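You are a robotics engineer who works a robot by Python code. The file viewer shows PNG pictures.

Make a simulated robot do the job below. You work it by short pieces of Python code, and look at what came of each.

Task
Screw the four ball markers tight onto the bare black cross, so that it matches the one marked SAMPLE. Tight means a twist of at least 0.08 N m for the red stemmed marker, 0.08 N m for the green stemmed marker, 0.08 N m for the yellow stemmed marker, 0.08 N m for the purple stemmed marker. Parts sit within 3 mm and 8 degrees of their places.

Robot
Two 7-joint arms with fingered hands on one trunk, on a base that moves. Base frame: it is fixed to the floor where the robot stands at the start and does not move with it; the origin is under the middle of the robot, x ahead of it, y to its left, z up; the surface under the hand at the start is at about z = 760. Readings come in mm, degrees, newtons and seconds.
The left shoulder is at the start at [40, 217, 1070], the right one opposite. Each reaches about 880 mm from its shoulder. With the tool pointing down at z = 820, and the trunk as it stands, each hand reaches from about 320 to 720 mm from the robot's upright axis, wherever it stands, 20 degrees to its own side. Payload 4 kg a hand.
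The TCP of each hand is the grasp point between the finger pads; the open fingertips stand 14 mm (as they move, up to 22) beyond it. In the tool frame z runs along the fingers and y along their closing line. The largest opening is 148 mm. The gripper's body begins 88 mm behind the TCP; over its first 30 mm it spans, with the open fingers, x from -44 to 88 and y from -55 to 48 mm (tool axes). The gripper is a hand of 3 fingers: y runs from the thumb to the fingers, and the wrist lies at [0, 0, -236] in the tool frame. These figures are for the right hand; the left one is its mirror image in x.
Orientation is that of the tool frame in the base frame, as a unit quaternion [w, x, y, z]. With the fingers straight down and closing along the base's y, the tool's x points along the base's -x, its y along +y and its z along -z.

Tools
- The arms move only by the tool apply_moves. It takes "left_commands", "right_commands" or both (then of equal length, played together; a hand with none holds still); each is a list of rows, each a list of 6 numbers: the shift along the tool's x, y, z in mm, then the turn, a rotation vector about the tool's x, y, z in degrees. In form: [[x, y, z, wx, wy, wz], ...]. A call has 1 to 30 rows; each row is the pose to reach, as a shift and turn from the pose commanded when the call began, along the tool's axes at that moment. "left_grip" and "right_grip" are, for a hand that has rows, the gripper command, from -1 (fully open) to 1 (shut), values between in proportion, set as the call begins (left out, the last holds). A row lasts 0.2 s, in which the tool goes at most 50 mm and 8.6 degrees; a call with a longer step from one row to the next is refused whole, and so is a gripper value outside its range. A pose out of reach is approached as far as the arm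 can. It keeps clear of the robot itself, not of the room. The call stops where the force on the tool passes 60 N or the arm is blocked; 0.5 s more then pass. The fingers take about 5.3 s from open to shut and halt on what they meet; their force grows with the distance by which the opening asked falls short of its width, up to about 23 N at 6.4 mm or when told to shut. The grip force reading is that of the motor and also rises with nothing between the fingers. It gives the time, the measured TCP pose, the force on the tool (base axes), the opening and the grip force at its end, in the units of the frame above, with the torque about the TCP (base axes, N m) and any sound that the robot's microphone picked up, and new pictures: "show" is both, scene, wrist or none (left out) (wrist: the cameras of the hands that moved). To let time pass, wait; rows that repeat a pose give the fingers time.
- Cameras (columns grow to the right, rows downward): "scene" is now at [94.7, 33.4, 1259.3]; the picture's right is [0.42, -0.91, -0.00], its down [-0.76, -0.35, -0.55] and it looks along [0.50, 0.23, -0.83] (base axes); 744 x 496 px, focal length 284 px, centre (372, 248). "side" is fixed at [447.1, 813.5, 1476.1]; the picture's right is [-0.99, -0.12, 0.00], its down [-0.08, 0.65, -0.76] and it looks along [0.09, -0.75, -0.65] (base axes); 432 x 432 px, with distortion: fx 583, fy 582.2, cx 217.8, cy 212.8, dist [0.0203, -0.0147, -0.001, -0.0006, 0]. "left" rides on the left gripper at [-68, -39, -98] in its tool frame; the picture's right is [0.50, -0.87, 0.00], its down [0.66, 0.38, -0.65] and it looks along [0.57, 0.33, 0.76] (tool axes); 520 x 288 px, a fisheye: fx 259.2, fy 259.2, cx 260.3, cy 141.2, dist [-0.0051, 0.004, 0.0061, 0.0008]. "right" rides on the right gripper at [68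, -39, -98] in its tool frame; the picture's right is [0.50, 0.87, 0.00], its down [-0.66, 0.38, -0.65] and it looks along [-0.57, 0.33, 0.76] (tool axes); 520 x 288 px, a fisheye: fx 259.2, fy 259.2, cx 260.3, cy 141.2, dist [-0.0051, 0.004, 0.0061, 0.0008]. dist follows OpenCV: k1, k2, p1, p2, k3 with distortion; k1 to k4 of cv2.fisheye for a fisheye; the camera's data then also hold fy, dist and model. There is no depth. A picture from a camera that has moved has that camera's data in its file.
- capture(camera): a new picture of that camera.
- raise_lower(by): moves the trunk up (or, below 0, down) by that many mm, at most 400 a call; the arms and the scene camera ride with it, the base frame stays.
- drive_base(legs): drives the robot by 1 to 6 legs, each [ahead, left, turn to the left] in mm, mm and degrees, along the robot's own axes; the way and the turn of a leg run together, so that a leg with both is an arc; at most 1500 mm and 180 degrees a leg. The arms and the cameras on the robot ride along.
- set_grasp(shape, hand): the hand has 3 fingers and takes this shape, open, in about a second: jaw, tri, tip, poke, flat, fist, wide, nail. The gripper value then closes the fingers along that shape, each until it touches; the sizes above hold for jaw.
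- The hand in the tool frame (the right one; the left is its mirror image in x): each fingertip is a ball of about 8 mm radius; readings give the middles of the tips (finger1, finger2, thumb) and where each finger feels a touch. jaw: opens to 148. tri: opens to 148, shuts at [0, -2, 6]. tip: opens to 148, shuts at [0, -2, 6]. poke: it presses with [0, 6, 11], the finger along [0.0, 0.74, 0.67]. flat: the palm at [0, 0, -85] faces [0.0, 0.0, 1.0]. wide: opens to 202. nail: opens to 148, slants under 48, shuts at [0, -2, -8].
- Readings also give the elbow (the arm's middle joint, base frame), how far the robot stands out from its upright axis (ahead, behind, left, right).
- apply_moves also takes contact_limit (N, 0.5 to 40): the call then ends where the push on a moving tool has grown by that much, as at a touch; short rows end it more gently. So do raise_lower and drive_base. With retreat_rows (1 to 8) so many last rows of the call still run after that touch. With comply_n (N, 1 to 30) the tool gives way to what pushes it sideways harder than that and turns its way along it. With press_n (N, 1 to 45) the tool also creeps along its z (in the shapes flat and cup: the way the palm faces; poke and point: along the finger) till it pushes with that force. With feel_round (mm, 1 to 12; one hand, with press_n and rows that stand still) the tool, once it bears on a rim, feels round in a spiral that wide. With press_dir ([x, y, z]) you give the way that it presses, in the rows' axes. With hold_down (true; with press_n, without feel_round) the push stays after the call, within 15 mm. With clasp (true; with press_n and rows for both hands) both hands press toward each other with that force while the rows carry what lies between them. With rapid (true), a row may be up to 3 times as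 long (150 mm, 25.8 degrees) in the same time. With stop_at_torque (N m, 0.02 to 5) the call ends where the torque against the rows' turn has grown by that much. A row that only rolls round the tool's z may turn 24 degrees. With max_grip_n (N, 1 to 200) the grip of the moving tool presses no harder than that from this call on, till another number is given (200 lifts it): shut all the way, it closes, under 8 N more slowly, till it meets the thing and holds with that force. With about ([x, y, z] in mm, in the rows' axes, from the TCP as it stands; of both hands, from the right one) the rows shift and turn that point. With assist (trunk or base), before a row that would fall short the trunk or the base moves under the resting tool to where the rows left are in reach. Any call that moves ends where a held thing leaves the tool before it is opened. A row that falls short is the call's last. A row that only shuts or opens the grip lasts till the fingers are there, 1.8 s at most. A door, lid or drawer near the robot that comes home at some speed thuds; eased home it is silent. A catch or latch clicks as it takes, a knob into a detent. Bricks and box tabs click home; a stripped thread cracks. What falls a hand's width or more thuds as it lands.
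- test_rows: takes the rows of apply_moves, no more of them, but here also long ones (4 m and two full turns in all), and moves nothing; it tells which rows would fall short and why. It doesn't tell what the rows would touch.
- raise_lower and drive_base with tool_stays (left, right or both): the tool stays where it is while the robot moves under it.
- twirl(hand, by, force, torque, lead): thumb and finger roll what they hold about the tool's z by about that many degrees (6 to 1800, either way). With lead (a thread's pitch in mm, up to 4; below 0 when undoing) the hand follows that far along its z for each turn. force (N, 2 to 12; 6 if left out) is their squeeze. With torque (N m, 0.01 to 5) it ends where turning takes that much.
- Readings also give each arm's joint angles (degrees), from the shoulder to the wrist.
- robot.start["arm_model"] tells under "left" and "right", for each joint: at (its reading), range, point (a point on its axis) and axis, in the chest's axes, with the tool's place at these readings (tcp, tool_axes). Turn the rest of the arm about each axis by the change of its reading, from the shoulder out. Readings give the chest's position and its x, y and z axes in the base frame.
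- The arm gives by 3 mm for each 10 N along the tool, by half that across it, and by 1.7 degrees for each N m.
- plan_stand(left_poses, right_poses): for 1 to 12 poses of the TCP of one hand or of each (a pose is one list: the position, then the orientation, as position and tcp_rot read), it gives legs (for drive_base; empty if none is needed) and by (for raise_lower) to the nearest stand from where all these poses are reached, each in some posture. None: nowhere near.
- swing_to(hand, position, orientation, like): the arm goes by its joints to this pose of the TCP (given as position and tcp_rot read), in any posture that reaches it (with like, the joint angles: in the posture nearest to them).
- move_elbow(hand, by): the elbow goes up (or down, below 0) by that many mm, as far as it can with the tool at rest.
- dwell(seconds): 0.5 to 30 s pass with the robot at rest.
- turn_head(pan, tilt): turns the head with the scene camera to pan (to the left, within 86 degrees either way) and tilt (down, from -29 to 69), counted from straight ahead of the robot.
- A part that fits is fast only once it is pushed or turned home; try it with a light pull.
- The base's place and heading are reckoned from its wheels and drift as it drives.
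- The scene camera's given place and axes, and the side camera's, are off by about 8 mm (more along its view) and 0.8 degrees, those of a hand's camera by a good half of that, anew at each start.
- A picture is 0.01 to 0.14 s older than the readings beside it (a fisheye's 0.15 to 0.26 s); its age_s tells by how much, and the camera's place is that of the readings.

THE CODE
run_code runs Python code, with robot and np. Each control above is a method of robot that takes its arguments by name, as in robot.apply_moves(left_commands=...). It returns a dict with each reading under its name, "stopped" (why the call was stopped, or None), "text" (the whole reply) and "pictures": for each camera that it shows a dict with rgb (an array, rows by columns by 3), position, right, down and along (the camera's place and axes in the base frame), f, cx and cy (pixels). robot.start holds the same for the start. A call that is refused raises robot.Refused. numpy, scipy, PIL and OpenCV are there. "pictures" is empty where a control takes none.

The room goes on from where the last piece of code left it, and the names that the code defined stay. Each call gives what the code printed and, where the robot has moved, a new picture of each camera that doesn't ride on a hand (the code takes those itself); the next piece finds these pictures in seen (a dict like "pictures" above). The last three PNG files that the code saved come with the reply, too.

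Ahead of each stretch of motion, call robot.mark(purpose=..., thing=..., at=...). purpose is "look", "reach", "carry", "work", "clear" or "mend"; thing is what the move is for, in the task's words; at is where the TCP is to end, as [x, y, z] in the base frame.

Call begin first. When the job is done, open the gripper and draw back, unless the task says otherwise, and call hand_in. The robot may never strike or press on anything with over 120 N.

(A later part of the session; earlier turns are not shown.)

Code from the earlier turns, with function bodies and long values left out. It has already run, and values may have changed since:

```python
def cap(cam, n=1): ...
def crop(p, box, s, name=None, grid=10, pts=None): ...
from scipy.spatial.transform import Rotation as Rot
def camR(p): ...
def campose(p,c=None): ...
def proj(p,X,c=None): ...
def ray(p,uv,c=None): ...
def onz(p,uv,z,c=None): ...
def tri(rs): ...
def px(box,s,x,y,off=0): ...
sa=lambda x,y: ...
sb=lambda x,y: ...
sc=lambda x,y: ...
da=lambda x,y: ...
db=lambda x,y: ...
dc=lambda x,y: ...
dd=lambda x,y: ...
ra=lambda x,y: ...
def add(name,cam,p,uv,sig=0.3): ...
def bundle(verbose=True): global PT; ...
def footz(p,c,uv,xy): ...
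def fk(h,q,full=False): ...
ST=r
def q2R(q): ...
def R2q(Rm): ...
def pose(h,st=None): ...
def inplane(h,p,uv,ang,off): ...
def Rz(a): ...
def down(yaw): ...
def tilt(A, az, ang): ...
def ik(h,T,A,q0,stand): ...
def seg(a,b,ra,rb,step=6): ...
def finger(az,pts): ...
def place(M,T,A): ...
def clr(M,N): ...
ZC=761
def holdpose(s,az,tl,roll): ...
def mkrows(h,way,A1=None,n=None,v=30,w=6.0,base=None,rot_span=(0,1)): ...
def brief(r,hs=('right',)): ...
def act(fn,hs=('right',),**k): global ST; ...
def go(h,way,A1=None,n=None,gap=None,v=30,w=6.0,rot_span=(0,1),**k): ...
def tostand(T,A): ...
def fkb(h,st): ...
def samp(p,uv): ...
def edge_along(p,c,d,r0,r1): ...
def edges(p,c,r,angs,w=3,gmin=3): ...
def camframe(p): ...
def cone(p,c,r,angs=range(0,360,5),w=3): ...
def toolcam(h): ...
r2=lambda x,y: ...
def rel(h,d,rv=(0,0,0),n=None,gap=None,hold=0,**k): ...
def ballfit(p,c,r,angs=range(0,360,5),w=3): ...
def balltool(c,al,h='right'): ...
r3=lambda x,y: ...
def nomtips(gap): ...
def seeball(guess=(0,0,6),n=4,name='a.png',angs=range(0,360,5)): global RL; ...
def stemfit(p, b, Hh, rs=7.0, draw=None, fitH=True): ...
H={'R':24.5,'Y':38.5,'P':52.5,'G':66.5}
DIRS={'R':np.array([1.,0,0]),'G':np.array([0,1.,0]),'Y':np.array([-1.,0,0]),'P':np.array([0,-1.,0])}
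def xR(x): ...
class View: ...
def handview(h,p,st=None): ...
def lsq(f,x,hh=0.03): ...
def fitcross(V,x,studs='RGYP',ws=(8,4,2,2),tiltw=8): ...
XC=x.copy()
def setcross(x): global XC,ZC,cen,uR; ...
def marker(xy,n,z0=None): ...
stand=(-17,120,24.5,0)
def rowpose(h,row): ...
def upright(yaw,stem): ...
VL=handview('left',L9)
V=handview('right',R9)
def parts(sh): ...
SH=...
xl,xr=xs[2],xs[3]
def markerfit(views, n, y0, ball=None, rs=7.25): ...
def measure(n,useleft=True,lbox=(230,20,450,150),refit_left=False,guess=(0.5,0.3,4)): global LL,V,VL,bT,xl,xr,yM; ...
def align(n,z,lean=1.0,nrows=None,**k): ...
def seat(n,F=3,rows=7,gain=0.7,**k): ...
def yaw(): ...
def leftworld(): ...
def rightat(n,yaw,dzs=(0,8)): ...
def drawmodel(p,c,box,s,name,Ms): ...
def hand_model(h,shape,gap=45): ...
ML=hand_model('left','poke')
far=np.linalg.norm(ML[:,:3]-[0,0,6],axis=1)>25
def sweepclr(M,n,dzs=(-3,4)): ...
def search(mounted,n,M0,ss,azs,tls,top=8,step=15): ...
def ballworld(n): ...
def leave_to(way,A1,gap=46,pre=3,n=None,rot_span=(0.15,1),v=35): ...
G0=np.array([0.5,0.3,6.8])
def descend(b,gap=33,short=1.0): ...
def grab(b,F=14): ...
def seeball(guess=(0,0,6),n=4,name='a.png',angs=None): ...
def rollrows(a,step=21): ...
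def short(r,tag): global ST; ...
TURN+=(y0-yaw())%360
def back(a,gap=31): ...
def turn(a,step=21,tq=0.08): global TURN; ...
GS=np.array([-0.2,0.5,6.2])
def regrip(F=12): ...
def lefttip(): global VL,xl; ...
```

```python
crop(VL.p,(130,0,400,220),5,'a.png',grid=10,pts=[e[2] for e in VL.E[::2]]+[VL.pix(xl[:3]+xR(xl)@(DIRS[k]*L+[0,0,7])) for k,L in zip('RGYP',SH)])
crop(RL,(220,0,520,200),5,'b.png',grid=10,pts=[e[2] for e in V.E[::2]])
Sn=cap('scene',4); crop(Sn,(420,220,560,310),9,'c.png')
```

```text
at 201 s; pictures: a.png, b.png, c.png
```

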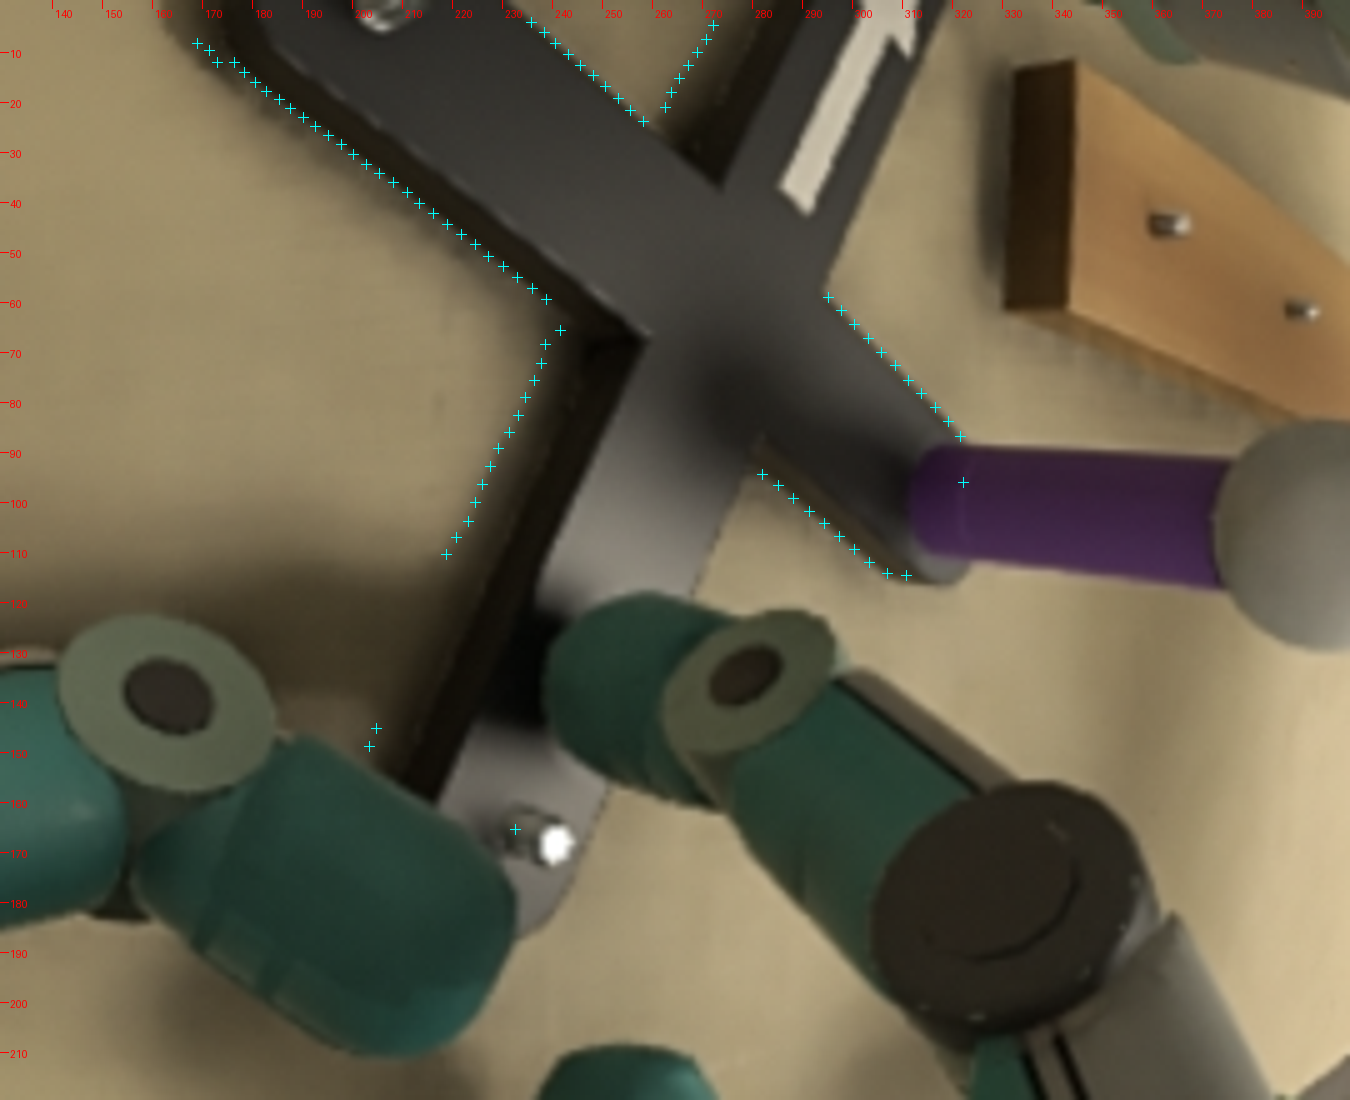

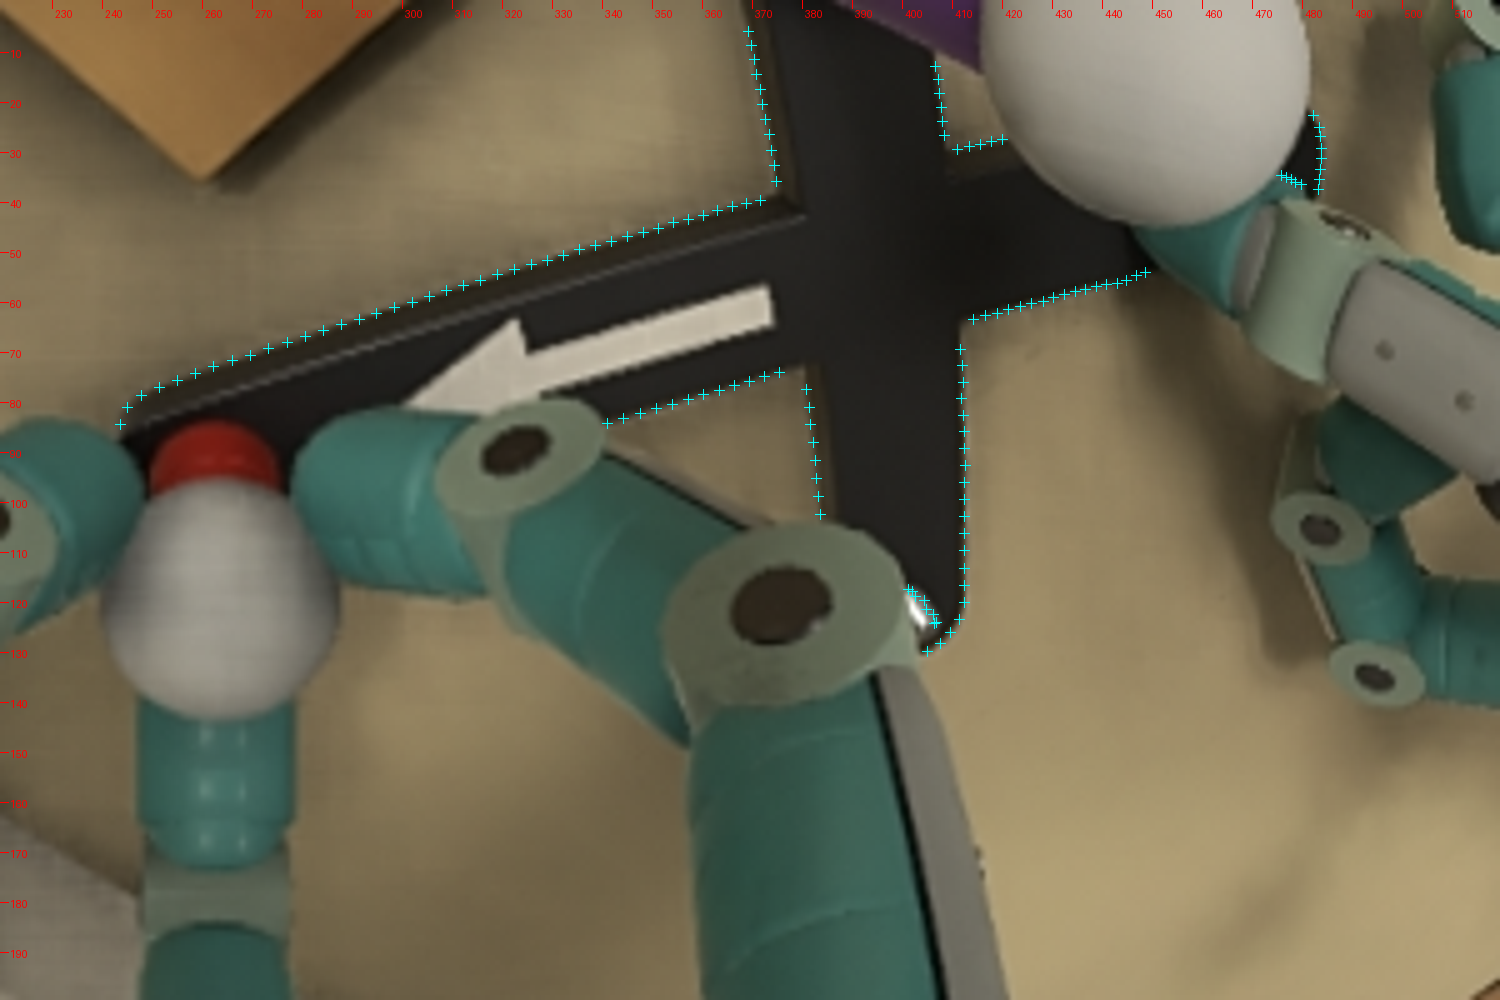

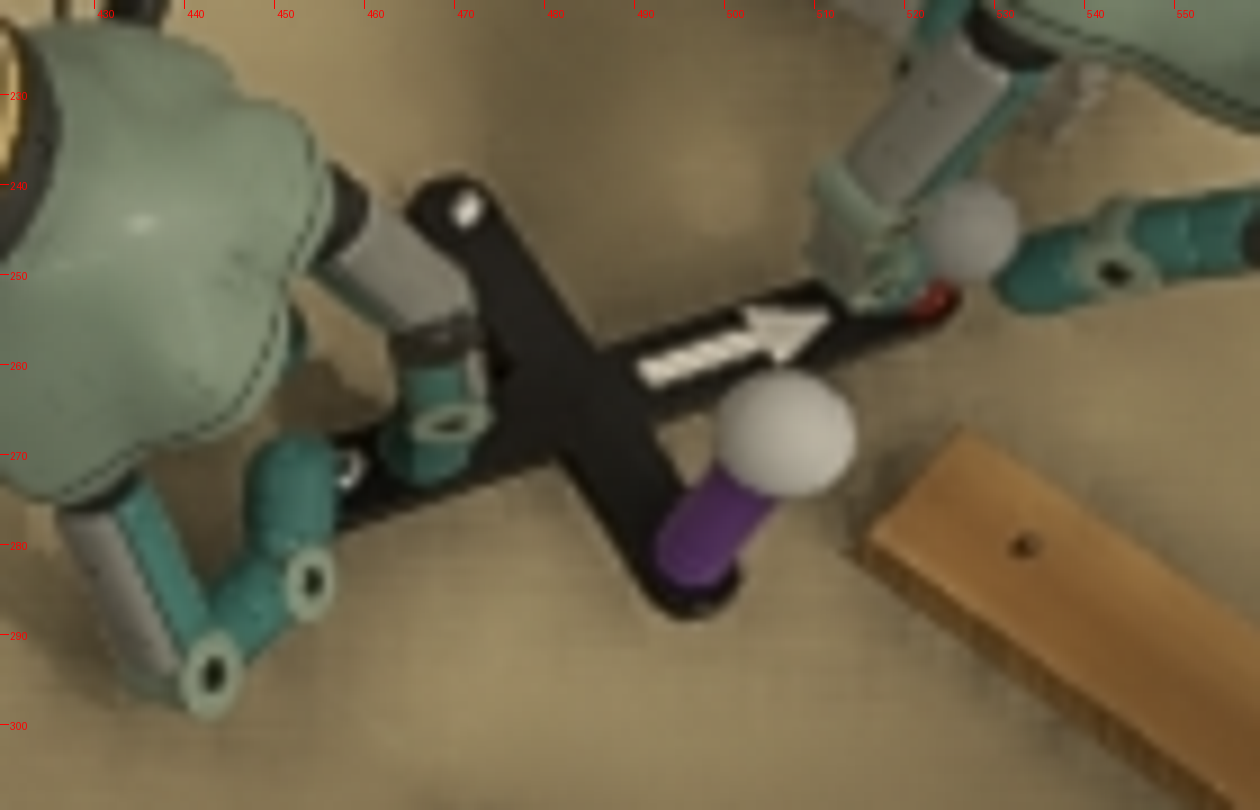

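```python
def lefttip(draw=None):
    global xl,VL
    VL=handview('left',cap('left',2)); best=None
    import io,contextlib
    for o in ([-1.5,-2.5,2],[-2.5,-4.5,1.5],[-0.5,-0.5,2],[-3,-3,0]):
        with contextlib.redirect_stdout(io.StringIO()): x=fitcross(VL,np.r_[xr[:3]+o,xr[3],0,0],ws=(8,6,4,2,2),tiltw=3)
        sc=(np.abs(VL.res(x,SH))<0.5).sum()
        if best is None or sc>best[0]: best=(sc,x)
    xl=best[1]
    T,A=pose('left'); tip=T+A@ST['left_fingertips'][2]; print(best,'left tip in cross frame',xR(xl).T@(tip-xl[:3]),ST['left_fingertips'][2],T)
back(200,34); regrip(14); r=turn(116,4,0.10)
y=measure('R',useleft=False); lefttip()
```

```text
back t 204.8 yaw -145 [501.7, 221.4, 797.5] F [-0.3, -0.5, 0.0] M [0.0, -0.03, 0.0] gap 33.0 gf 0.2 LF [1.3, -0.2, 8.7] q7 -59.8 elb z 1114.2  []
ball px [262.62 118.21] res 0.12 tool [-1.89  1.12  7.33]
grip t 206.1 yaw -145 [500.2, 220.6, 795.9] F [0.3, -1.1, 0.7] M [-0.01, 0.03, 0.02] gap 22.0 gf 13.8 LF [1.7, 0.1, 7.6] q7 -59.4 elb z 1111.8  []
turn t 210.6 yaw 150 [499.8, 220.6, 795.5] F [-1.6, -0.4, -0.4] M [-0.01, 0.0, 0.1] gap 21.4 gf 14.3 LF [0.6, 0.5, 9.0] q7 4.0 elb z 1090.2 stopped in row 18 (right hand): the torque grew by the amount asked; the commanded pose is now the measured one []
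   total 1440
ball px [262.94 119.35] res 0.11 tool [-0.54  0.48  4.29]
cross [417.85 252.45 763.13 -21.87   0.05   0.14] n 118 1 res 0.20 sd [0.19 0.08 0.19 0.07 0.11 0.13]
ball over stud [ 1.36  0.58 28.31]
R foot [1.44 0.57 3.82] lean deg [-0.21  0.03] r 7.40 [36] res 0.01
(np.int64(238), array([420.21, 251.1 , 765.53, -22.06,   0.33,   0.01])) left tip in cross frame [-45.04   0.14   7.82] [0.5, 0.5, 6.0] [375.7 271.2 777.8]
at 211 s; pictures: scene, side, b.png, a.png
```

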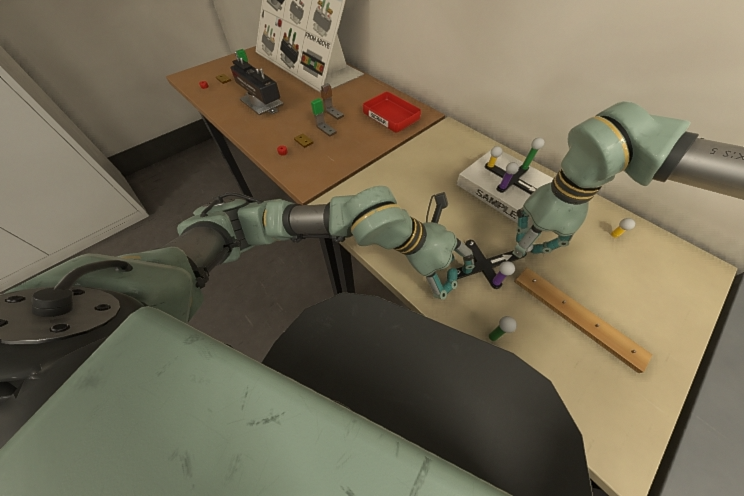

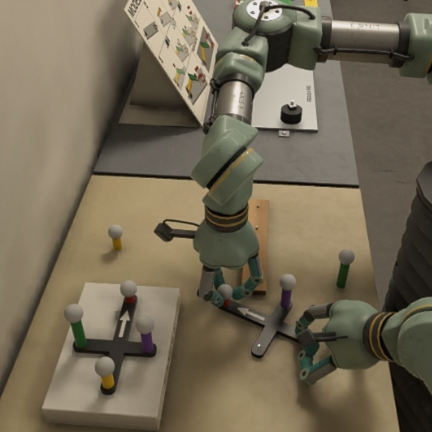

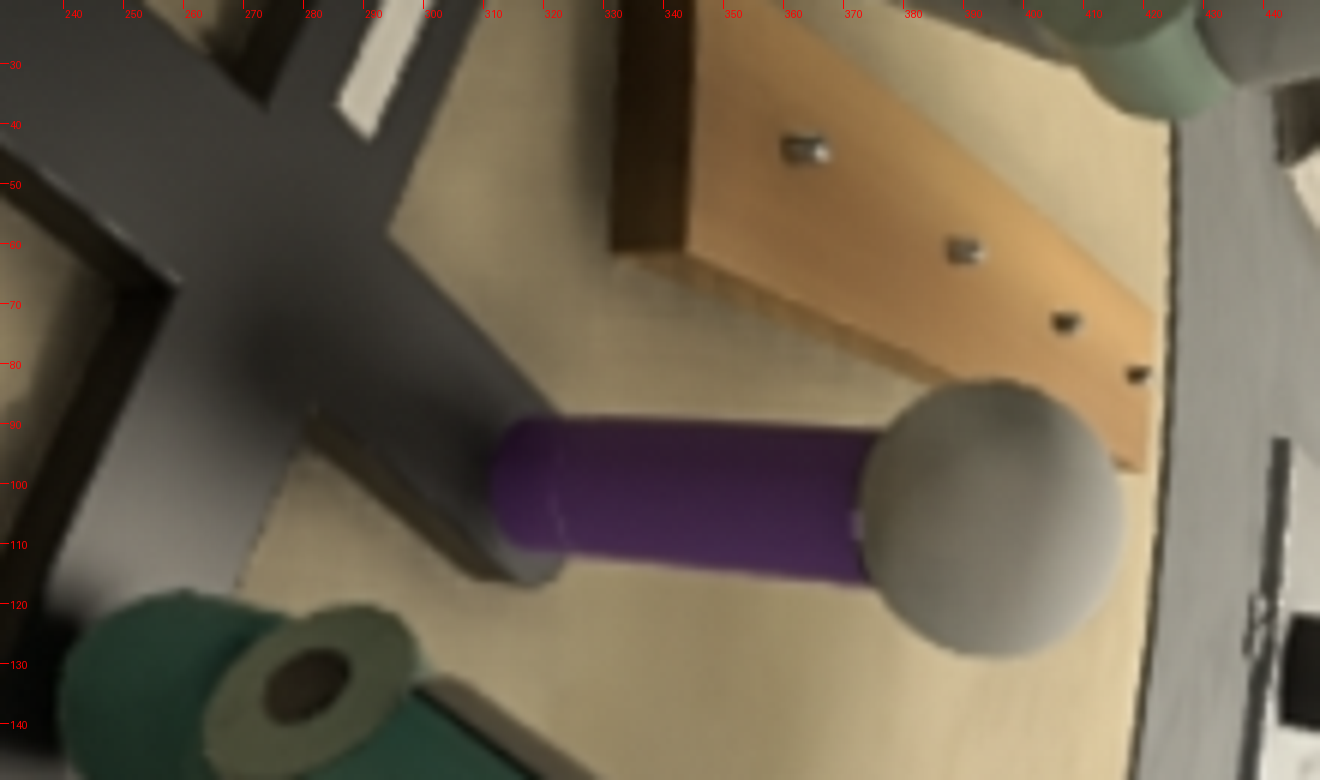

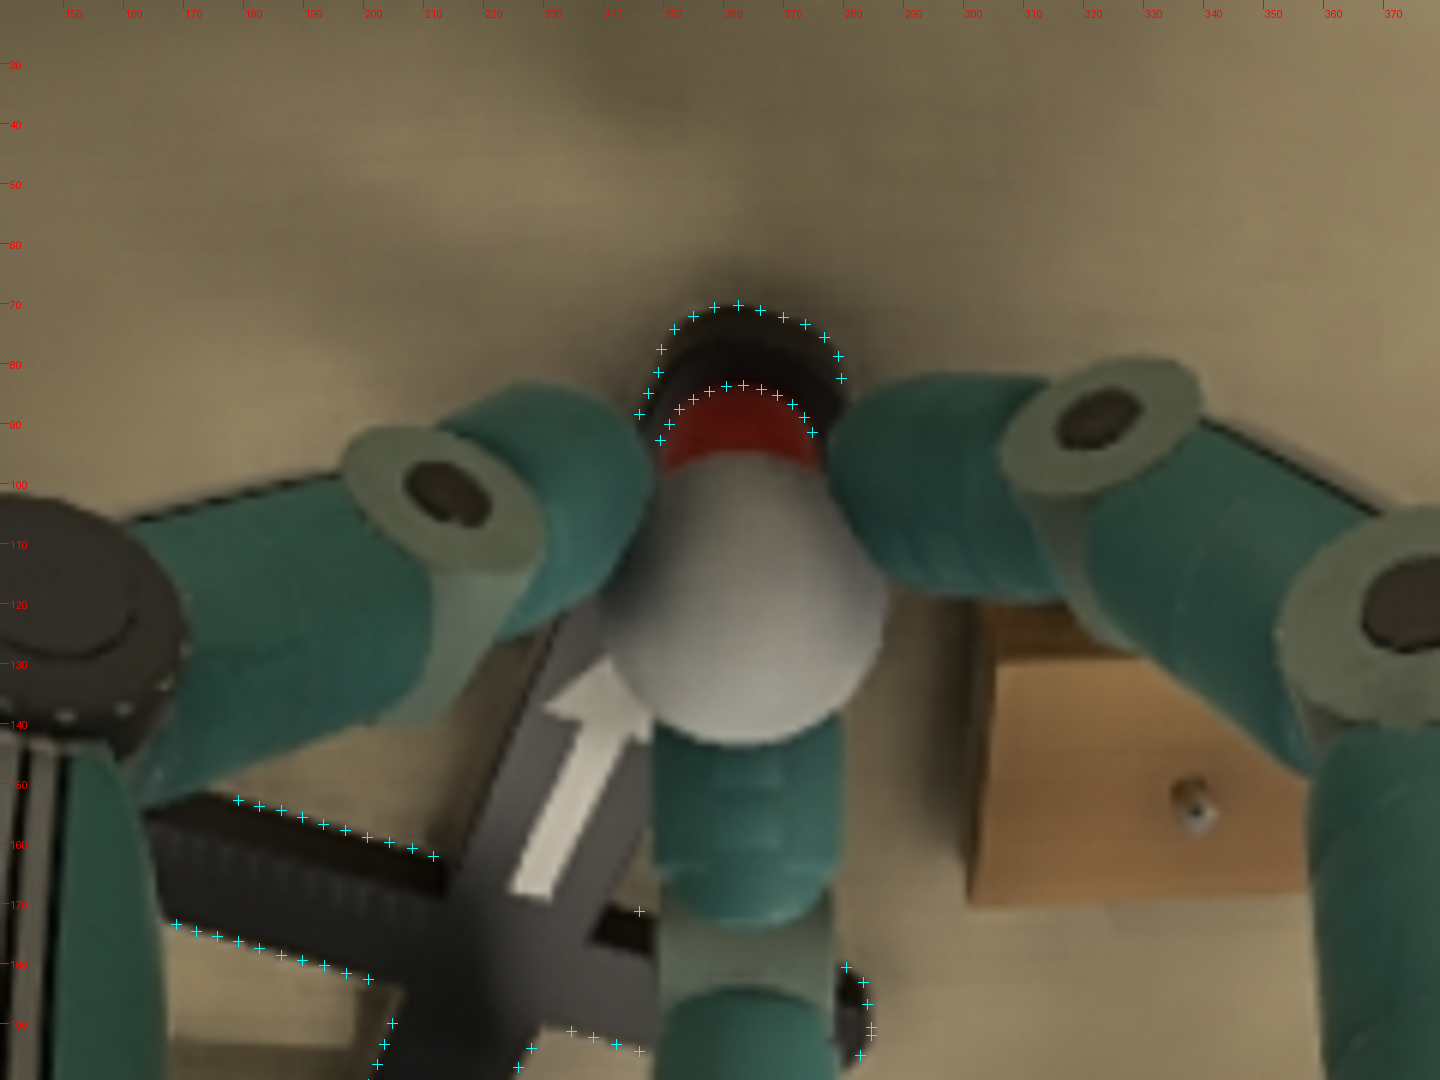

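```python
r=turn(5,1,0.05)
r=short(robot.dwell(seconds=0.5),'dwell')
```

```text
turn t 212.9 yaw 146 [499.8, 220.6, 795.4] F [-1.3, -0.5, -0.7] M [-0.03, -0.03, 0.15] gap 21.4 gf 14.0 LF [0.7, -0.1, 9.3] q7 8.0 elb z 1091.4 stopped in row 6 (right hand): the torque grew by the amount asked; the commanded pose is now the measured one []
   total 1444
dwell t 213.4 yaw 146 [499.8, 220.6, 795.4] F [-1.2, -0.8, -0.5] M [-0.02, 0.01, 0.13] gap 21.4 gf 14.1 LF [0.5, 1.5, 7.9] q7 8.0 elb z 1091.4  []
at 213 s; pictures: scene, side
```

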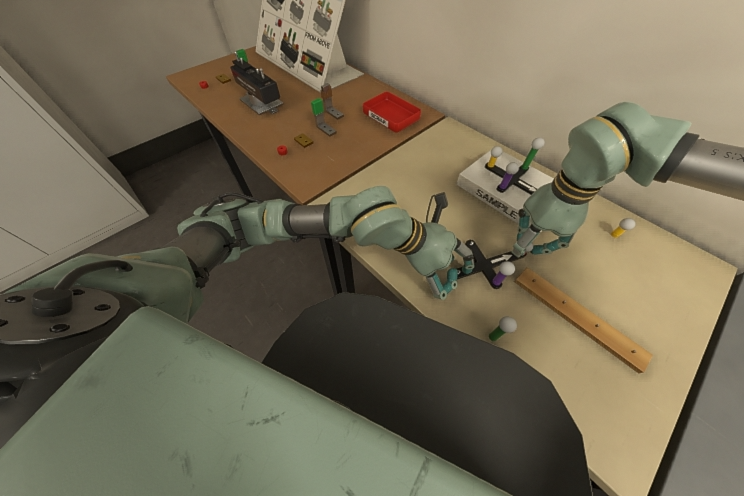

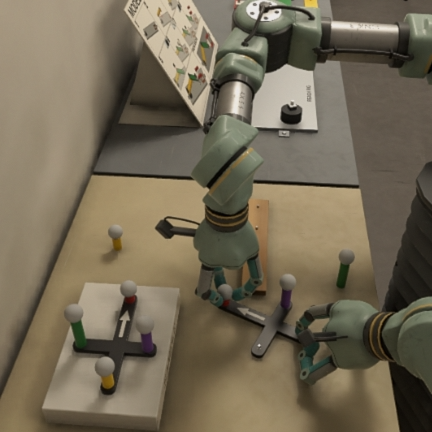

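```python
setcross(np.r_[420.5,253.5,763.5,-22.2,0,0]); xr=XC.copy()
T,A=pose('right'); B=ballworld('G')+[-1,1,0]
way=[T+[0,0,35],T+[-35,-25,80],B+[45,-5,62],B+[0,0,44]]
rows=mkrows('right',way,down(60),n=20,rot_span=(0.1,0.95))
LW=leftworld(); M46=hand_model('right','tip',46); mk=np.vstack([marker(PT['sP'],'P'),marker(B,'G',757.5)])
print([(round(clr(LW,place(M46,*rowpose('right',x)))),round(clr(mk,place(M46,*rowpose('right',x))))) for x in rows])
robot.mark(purpose='reach',thing='green stemmed marker',at=(B+[0,0,6]).round().tolist())
r=leave_to(way,down(60),pre=2,n=20,rot_span=(0.1,0.95))
T,A=pose('right'); b=seeball(A.T@(B-T)); print(stemfit(RL,b,66.5)); lefttip()
```

```text
[(72, 27), (74, 31), (77, 35), (79, 40), (80, 43), (81, 45), (81, 44), (81, 43), (80, 41), (80, 41), (82, 43), (84, 48), (87, 54), (89, 55), (90, 47), (89, 41), (86, 35), (83, 31), (80, 29), (78, 29)]
22 every row is in reach
t 219.2 stopped None
  right [318.  154.  869.5] z [  0.2    0.11 -57.3 ] F [-0.4, -0.2, -0.2] M [0.02, 0.02, 0.04] gap 46.8 gf 0.1 
   tips [[27.0, 15.2, 6.0], [-26.7, 14.7, 6.2], [-0.3, -31.4, 5.9]] q [92.9, 31.2, -85.1, 137.4, -121.2, 113.3, 123.4]
  extra {'left_still pressing with': 8, 'left_touch': [None, None, [1.5, 2.2, 14.7]], "right joints allow a turn about the tool's z of": [80.0, -300.0]}
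ball px [264.9   84.27] res 0.09 tool [-1.39  2.87 45.28]
stem dx,dy,H,r [ 0.06  0.11 68.98  7.09] res 0.11 60
[ -1.33   2.98 114.27]
(np.int64(257), array([420.24, 251.08, 765.11, -22.03,   0.3 ,  -0.03])) left tip in cross frame [-45.15   0.14   8.27] [0.5, 0.5, 6.0] [375.6 271.2 777.8]
at 219 s; pictures: scene, side, a.png
```

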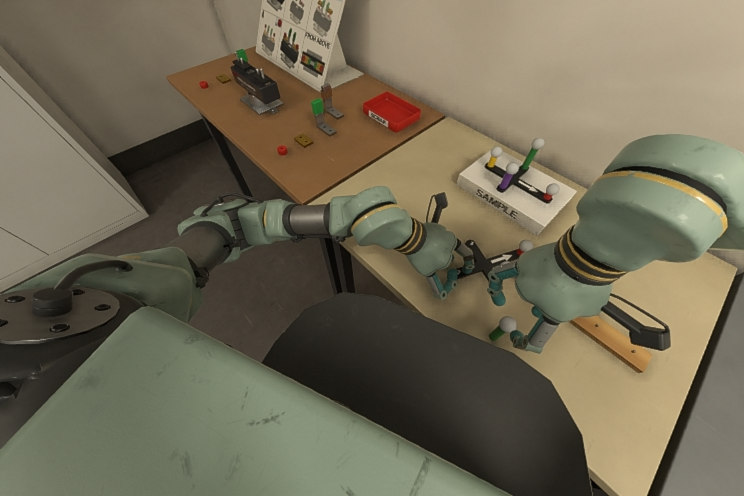

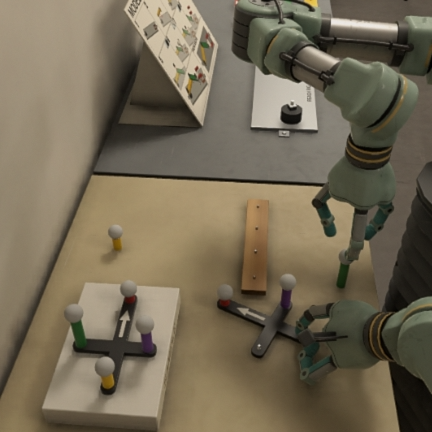

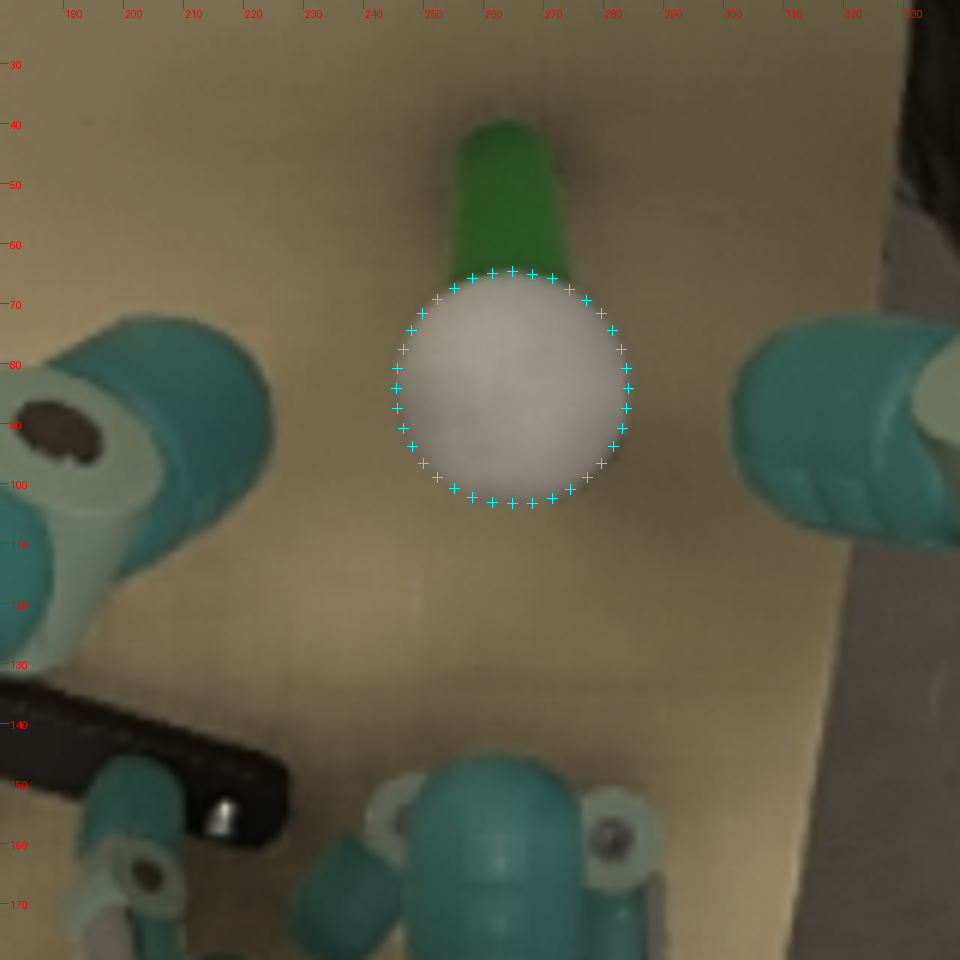

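```python
r=descend(b); b=seeball(); print(stemfit(RL,b,66.5))
if np.linalg.norm((b-G0)[:2])<1.2 and abs(b[2]-G0[2])<3:
    r=grab(b); b=seeball(); fT=stemfit(RL,b,66.5,fitH=False)
T0,A0=pose('left'); off=xr[:3]-xl[:3]; tipw=T0+A0@[0,0,6]+off
print('now',sweepclr(place(ML,T0+off,A0),'G'))
res=[]
for wx in range(-10,11,2):
  for wy in range(-10,11,2):
    for wz in range(0,21,2):
        A=Rot.from_rotvec([wx,wy,wz],degrees=True).as_matrix()@A0; M=place(ML,tipw-A@[0,0,6],A)
        zc=(M[far,2]-M[far,3]).min()-ZC; c=sweepclr(M,'G')
        if c>12 and zc>2: res.append((round(np.linalg.norm([wx,wy,wz])),(wx,wy,wz),round(c),round(zc)))
res.sort(); qL=np.array(ST['left_joint angles'])
for x in res[:80]:
    A=Rot.from_rotvec(x[1],degrees=True).as_matrix()@A0; T=tipw-off-A@[0,0,6]
    q,e,m,pts=ik('left',T,A,qL,stand)
    if e<5: print(x,round(e),round(m,1),robot.test_rows(left_commands=mkrows('left',[T],A,n=5))['text'].split('\n')[0][:60])
```

```text
t 220.7 stopped None
  right [315.5 157.8 831.4] z [  0.2    0.11 -57.3 ] F [0.1, 0.2, 0.2] M [0.02, 0.01, 0.01] gap 32.4 gf 0.1 
   tips [[21.3, 12.1, 6.5], [-21.3, 11.9, 6.6], [0.0, -24.6, 5.9]] q [88.6, 30.6, -89.1, 137.5, -127.1, 111.1, 125.0]
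  extra {'left_still pressing with': 8, 'left_touch': [None, None, [1.1, 1.3, 14.9]], "right joints allow a turn about the tool's z of": [80.0, -310.0]}
ball px [261.6  113.13] res 0.11 tool [ 0.59 -0.96  7.4 ]
stem dx,dy,H,r [-0.02 -0.04 69.04  7.16] res 0.11 88
[ 0.56 -1.   76.45]
now 0.5983744253794292
(7, (-2, -2, 6), 13, 3) 1 0.0 every row is in reach
(8, (-2, 0, 8), 12, 3) 3 0.0 every row is in reach
(18, (-4, 8, 16), 14, 3) 1 0.0 every row is in reach
(21, (-4, 10, 18), 12, 4) 0 0.2 every row is in reach
(22, (-2, 10, 20), 13, 6) 5 0.0 left hand would fall short: row 5 (row 5: joint 5 at its end
(23, (-4, 10, 20), 13, 4) 4 0.0 every row is in reach
at 221 s; pictures: scene, side, a.png
```

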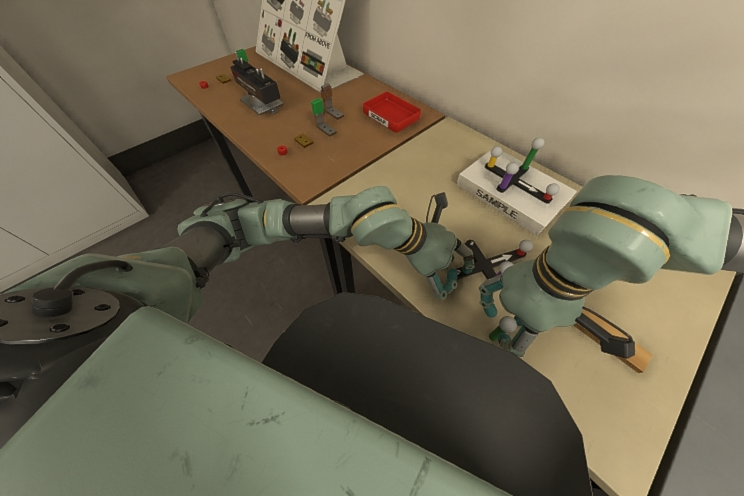

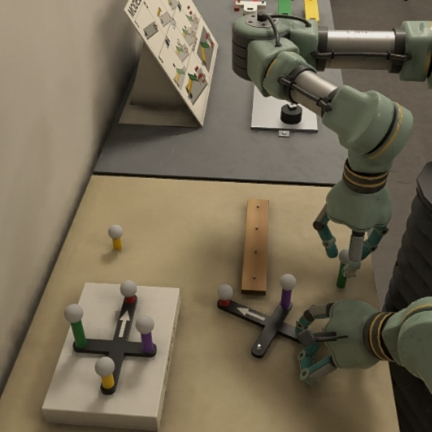

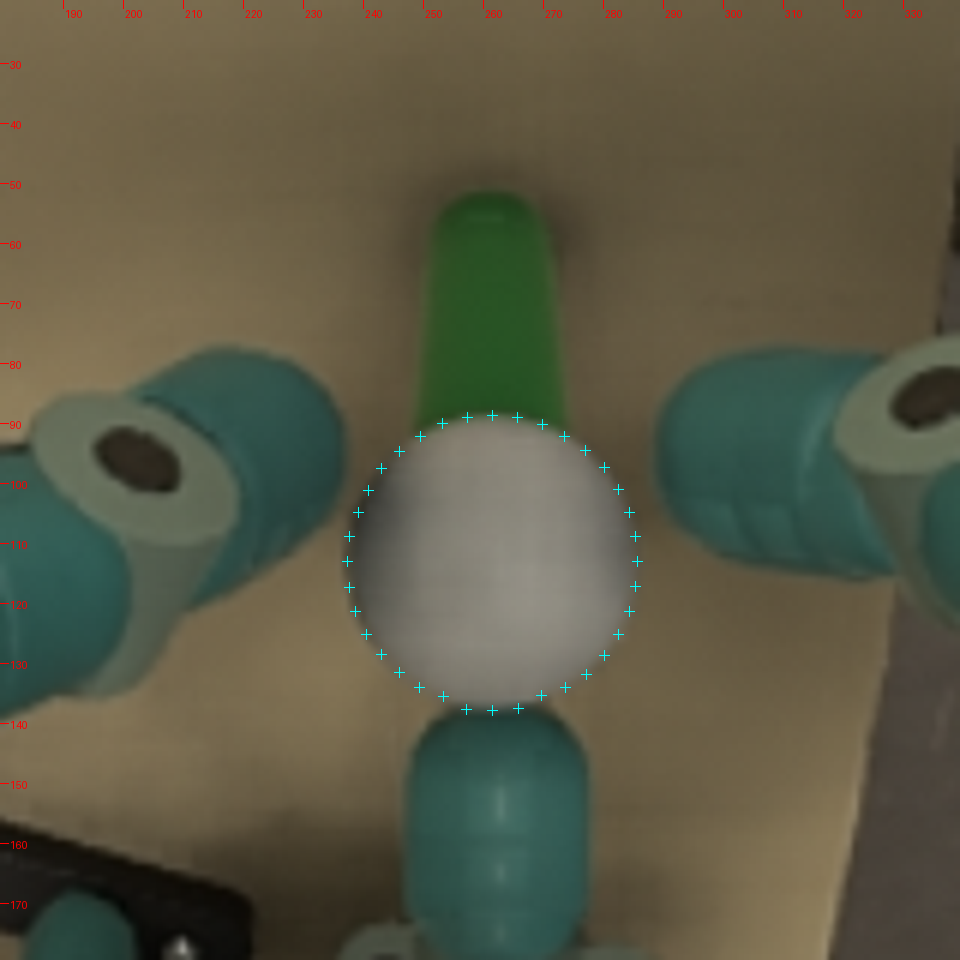

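```python
H['G']=67.0
f0=stemfit(RL,b,67,fitH=False)-b; print('upright reads',f0)
r=grab(b); b=seeball(); fT=stemfit(RL,b,67,fitH=False)
T0,A0=pose('left'); w=np.array([-2.5,-1,6.5]); A1=Rot.from_rotvec(w,degrees=True).as_matrix()@A0
M=place(ML,tipw-A1@[0,0,6],A1); print(sweepclr(M,'G'),(M[far,2]-M[far,3]).min()-ZC)
rows=[]
for k in (0.2,0.5,0.8,1,1):
    Ak=Rot.from_rotvec(w*k,degrees=True).as_matrix()@A0; c=A0.T@(A0@[0,0,6]+[0,0,-8])
    rows.append(np.r_[c-A0.T@Ak@c,A0.T@w*k].round(3).tolist())
print(robot.test_rows(left_commands=rows)['text'])
robot.mark(purpose='work',thing='bare black cross',at=T0.round().tolist())
r=act(robot.apply_moves,('left',),left_commands=rows,press_n=9,press_dir=(A0.T@[0,0,-1.]).round(4).tolist(),hold_down=True)
lefttip(); off=xr[:3]-xl[:3]; LW=leftworld(); print(sweepclr(LW,'G'))
crop(VL.p,(100,0,450,240),4,'b.png',grid=10)
```

```text
stem dx,dy,H,r [ 0.72 -0.47 67.    7.12] res 0.11 87
upright reads [ 0.72 -0.47 67.  ]
t 222.4 stopped None
  right [317.2 157.  830.4] z [  0.2    0.11 -57.3 ] F [-0.3, 0.3, 0.0] M [0.02, -0.01, -0.04] gap 20.1 gf 11.2 
   tips [[16.8, 10.6, 6.4], [-14.3, 7.5, 5.0], [-0.7, -16.0, 6.3]] q [88.6, 30.8, -89.1, 137.5, -127.1, 111.1, 124.9]
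  extra {'left_mean force': [1.38, 0.48, 8.16], 'left_still pressing with': 8, 'left_touch': [None, None, [1.3, 1.8, 14.7]], 'right_mean force': [0.0, 0.36, 0.36], 'right_touch': [[12.8, 8.3, 4.8], [-9.4, 6.4, 4.5], [0.8, -10.7, 5.2]], "right joints allow a turn about the tool's z of": [80.0, -310.0]}
ball px [266.54 118.23] res 0.11 tool [0.68 1.9  4.81]
stem dx,dy,H,r [-0.76 -1.56 67.    7.17] res 0.10 91
12.379643163187062 2.2077467042519174
every row is in reach
left fingertips at the last pose, as now bent (base frame): [[360.0, 302.0, 787.0], [341.0, 275.0, 788.0], [380.0, 269.0, 771.0]]
t 223.6 stopped None
  left [378.5 270.8 777.3] z [ 36.23 -25.88 -36.07] F [1.1, -0.6, 8.1] M [-0.05, -0.1, -0.01] gap 0.0 gf 0.1 
   tips [[-15.9, 9.0, -32.3], [16.9, 8.4, -32.7], [0.5, 0.5, 6.0]] q [41.8, 32.7, -62.2, 130.6, -162.7, 75.7, 2.1]
  extra {'left_still pressing with': 9, 'left_touch': [None, None, [-3.5, 1.6, 13.7]], 'right_touch': [[12.1, 7.6, 4.2], [-8.8, 5.6, 4.3], [1.5, -11.2, 5.3]], "left joints allow a turn about the tool's z of": [200.0, -180.0]}
(np.int64(266), array([424.39, 251.83, 765.5 , -20.87,   0.01,  -0.17])) left tip in cross frame [-45.53  -0.21   7.77] [0.5, 0.5, 6.0] [378.5 270.8 777.3]
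12.432561316013086
at 224 s; pictures: scene, side, a.png, b.png
```

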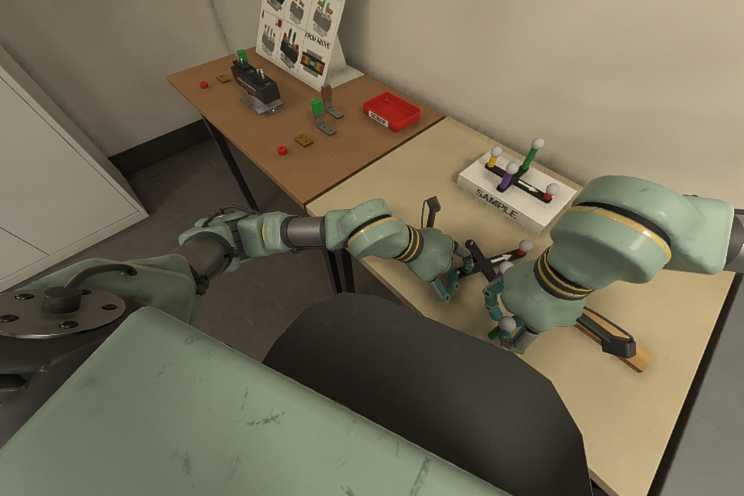

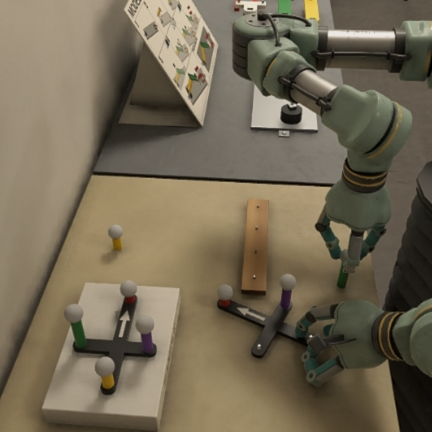

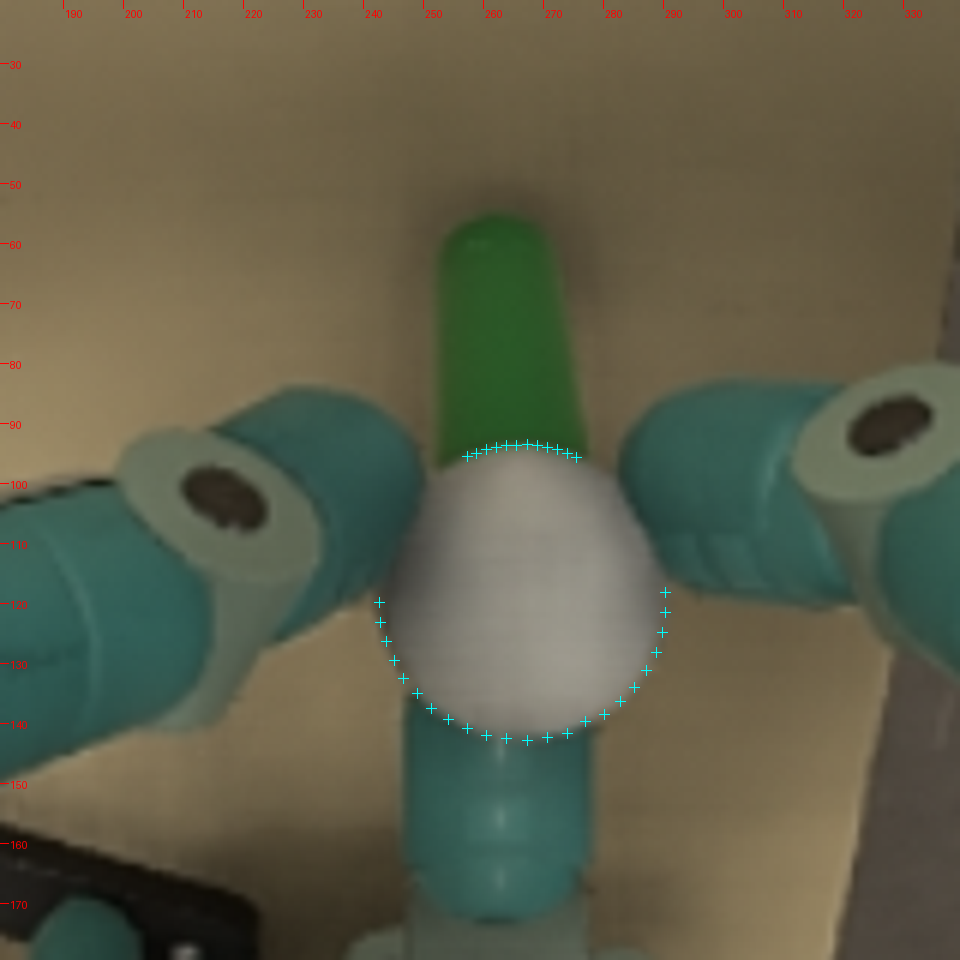

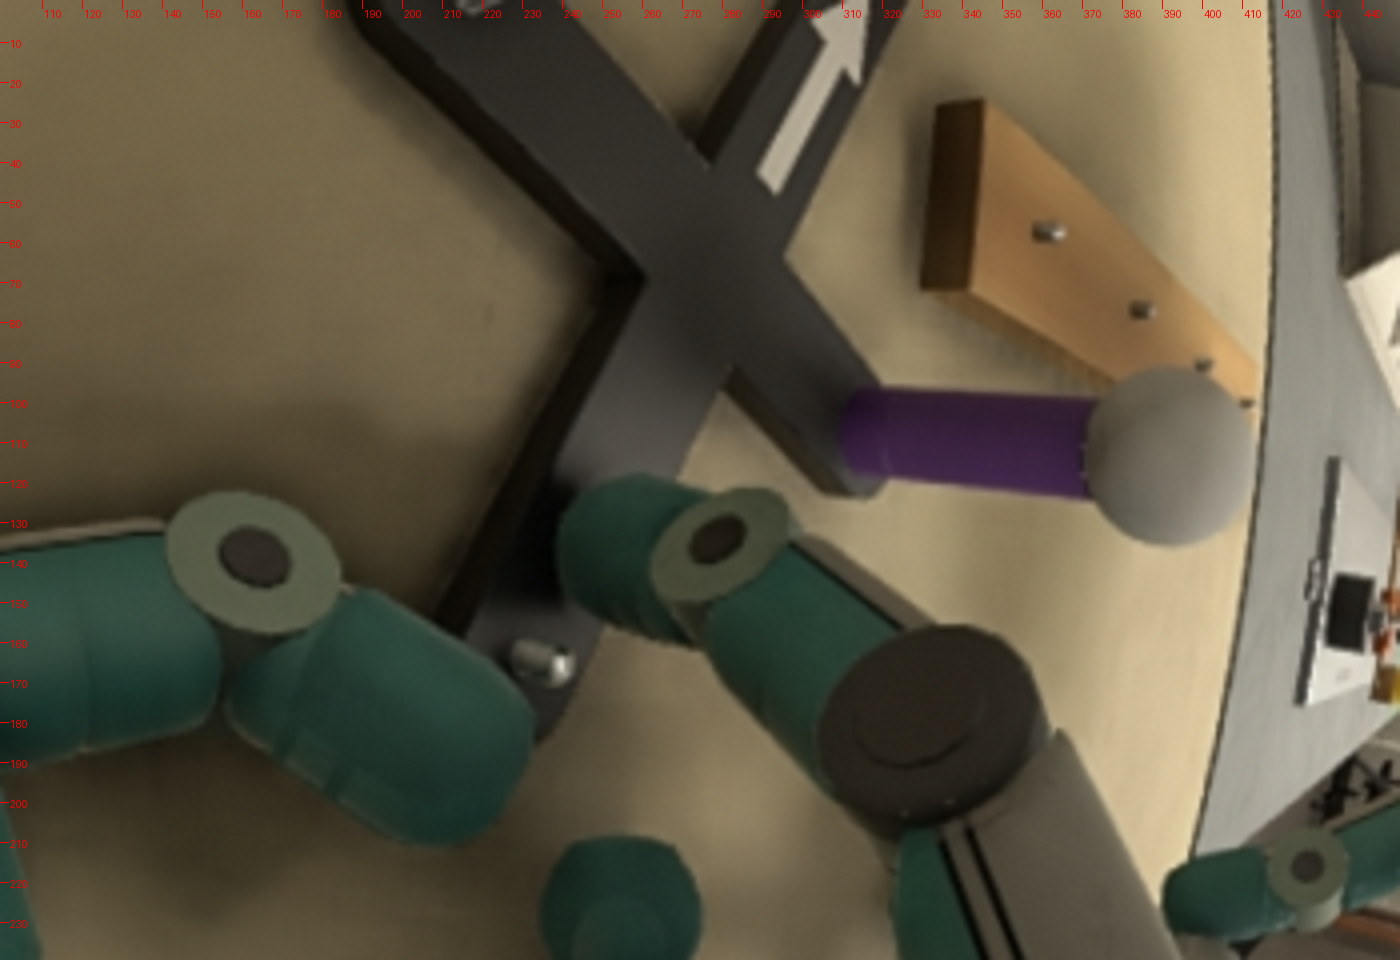

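```python
setcross(np.r_[423.5,254,763.5,-21,0,0]); xr=XC.copy(); LW=leftworld()
print([(y,round(clr(LW,rightat('G',y)))) for y in range(0,310,15)])
T,A=pose('right'); AR=down(165); TR=PT['sG']+[0,0,28]-AR@fT
rows=mkrows('right',[T+[0,0,30],T+[35,5,80],[440,205,925],TR+[8,-15,32],TR],AR,n=22,rot_span=(0.1,0.9))
M20=np.vstack([hand_model('right','tip',21),seg(b,fT,7.5,7.5)]); mk=np.vstack([marker(PT['s'+k],k) for k in 'PR']+[marker(PT['S'+k],k,797) for k in 'PGRY'])
cl=[(round(clr(LW,place(M20,*rowpose('right',x)))),round(clr(mk,place(M20,*rowpose('right',x))))) for x in rows]; print(cl); assert np.min(cl)>15
t=robot.test_rows(right_commands=rows)['text']; print(t); assert t.startswith('every')
robot.mark(purpose='carry',thing='green stemmed marker',at=(TR-[0,0,24]).round().tolist())
r=act(robot.apply_moves,right_commands=rows)
y=measure('G',useleft=False,lbox=(150,0,450,150))
Dn=cap('side',4); crop(Dn,(200,240,350,390),7,'b.png')
```

```text
[(0, 14), (15, 22), (30, 26), (45, 23), (60, 24), (75, 26), (90, 16), (105, 12), (120, 14), (135, 22), (150, 26), (165, 23), (180, 24), (195, 26), (210, 16), (225, 12), (240, 14), (255, 22), (270, 26), (285, 23), (300, 24)]
[(76, 79), (78, 82), (80, 86), (83, 86), (87, 79), (93, 71), (97, 62), (97, 53), (92, 41), (89, 31), (88, 27), (88, 28), (84, 30), (77, 30), (68, 34), (62, 43), (59, 53), (59, 61), (58, 67), (56, 70), (48, 72), (41, 74)]
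every row is in reach
right fingertips at the last pose, as now bent (base frame): [[457.0, 289.0, 857.0], [428.0, 299.0, 857.0], [447.0, 318.0, 856.0]]
t 228.5 stopped None
  right [444.  300.9 862.2] z [ -0.11   0.02 -57.3 ] F [-0.8, -0.9, 0.2] M [0.0, -0.02, -0.01] gap 19.5 gf 13.8 
   tips [[16.9, 10.1, 5.5], [-14.3, 7.5, 5.0], [-0.7, -16.0, 6.3]] q [101.0, 15.0, -100.6, 91.8, -109.8, 98.4, -5.5]
  extra {'left_still pressing with': 9, 'left_touch': [None, None, [-3.9, 2.2, 14.0]], 'right_touch': [[12.7, 7.5, 4.0], [-9.4, 5.8, 3.8], [0.8, -11.0, 4.7]], "right joints allow a turn about the tool's z of": [210.0, -160.0]}
ball px [266.29 118.11] res 0.13 tool [1.37 1.31 3.67]
cross [420.21 249.94 762.56 -22.39   0.    -0.01] n 166 11 res 0.11 sd [0.08 0.1  0.22 0.07 0.13 0.13]
ball over stud [ 4.12  3.03 95.95]
G foot [ 2.9   3.03 28.96] lean deg [ 1.14 -0.09] r 7.40 [95] res 0.12
at 228 s; pictures: scene, side, a.png, b.png
```

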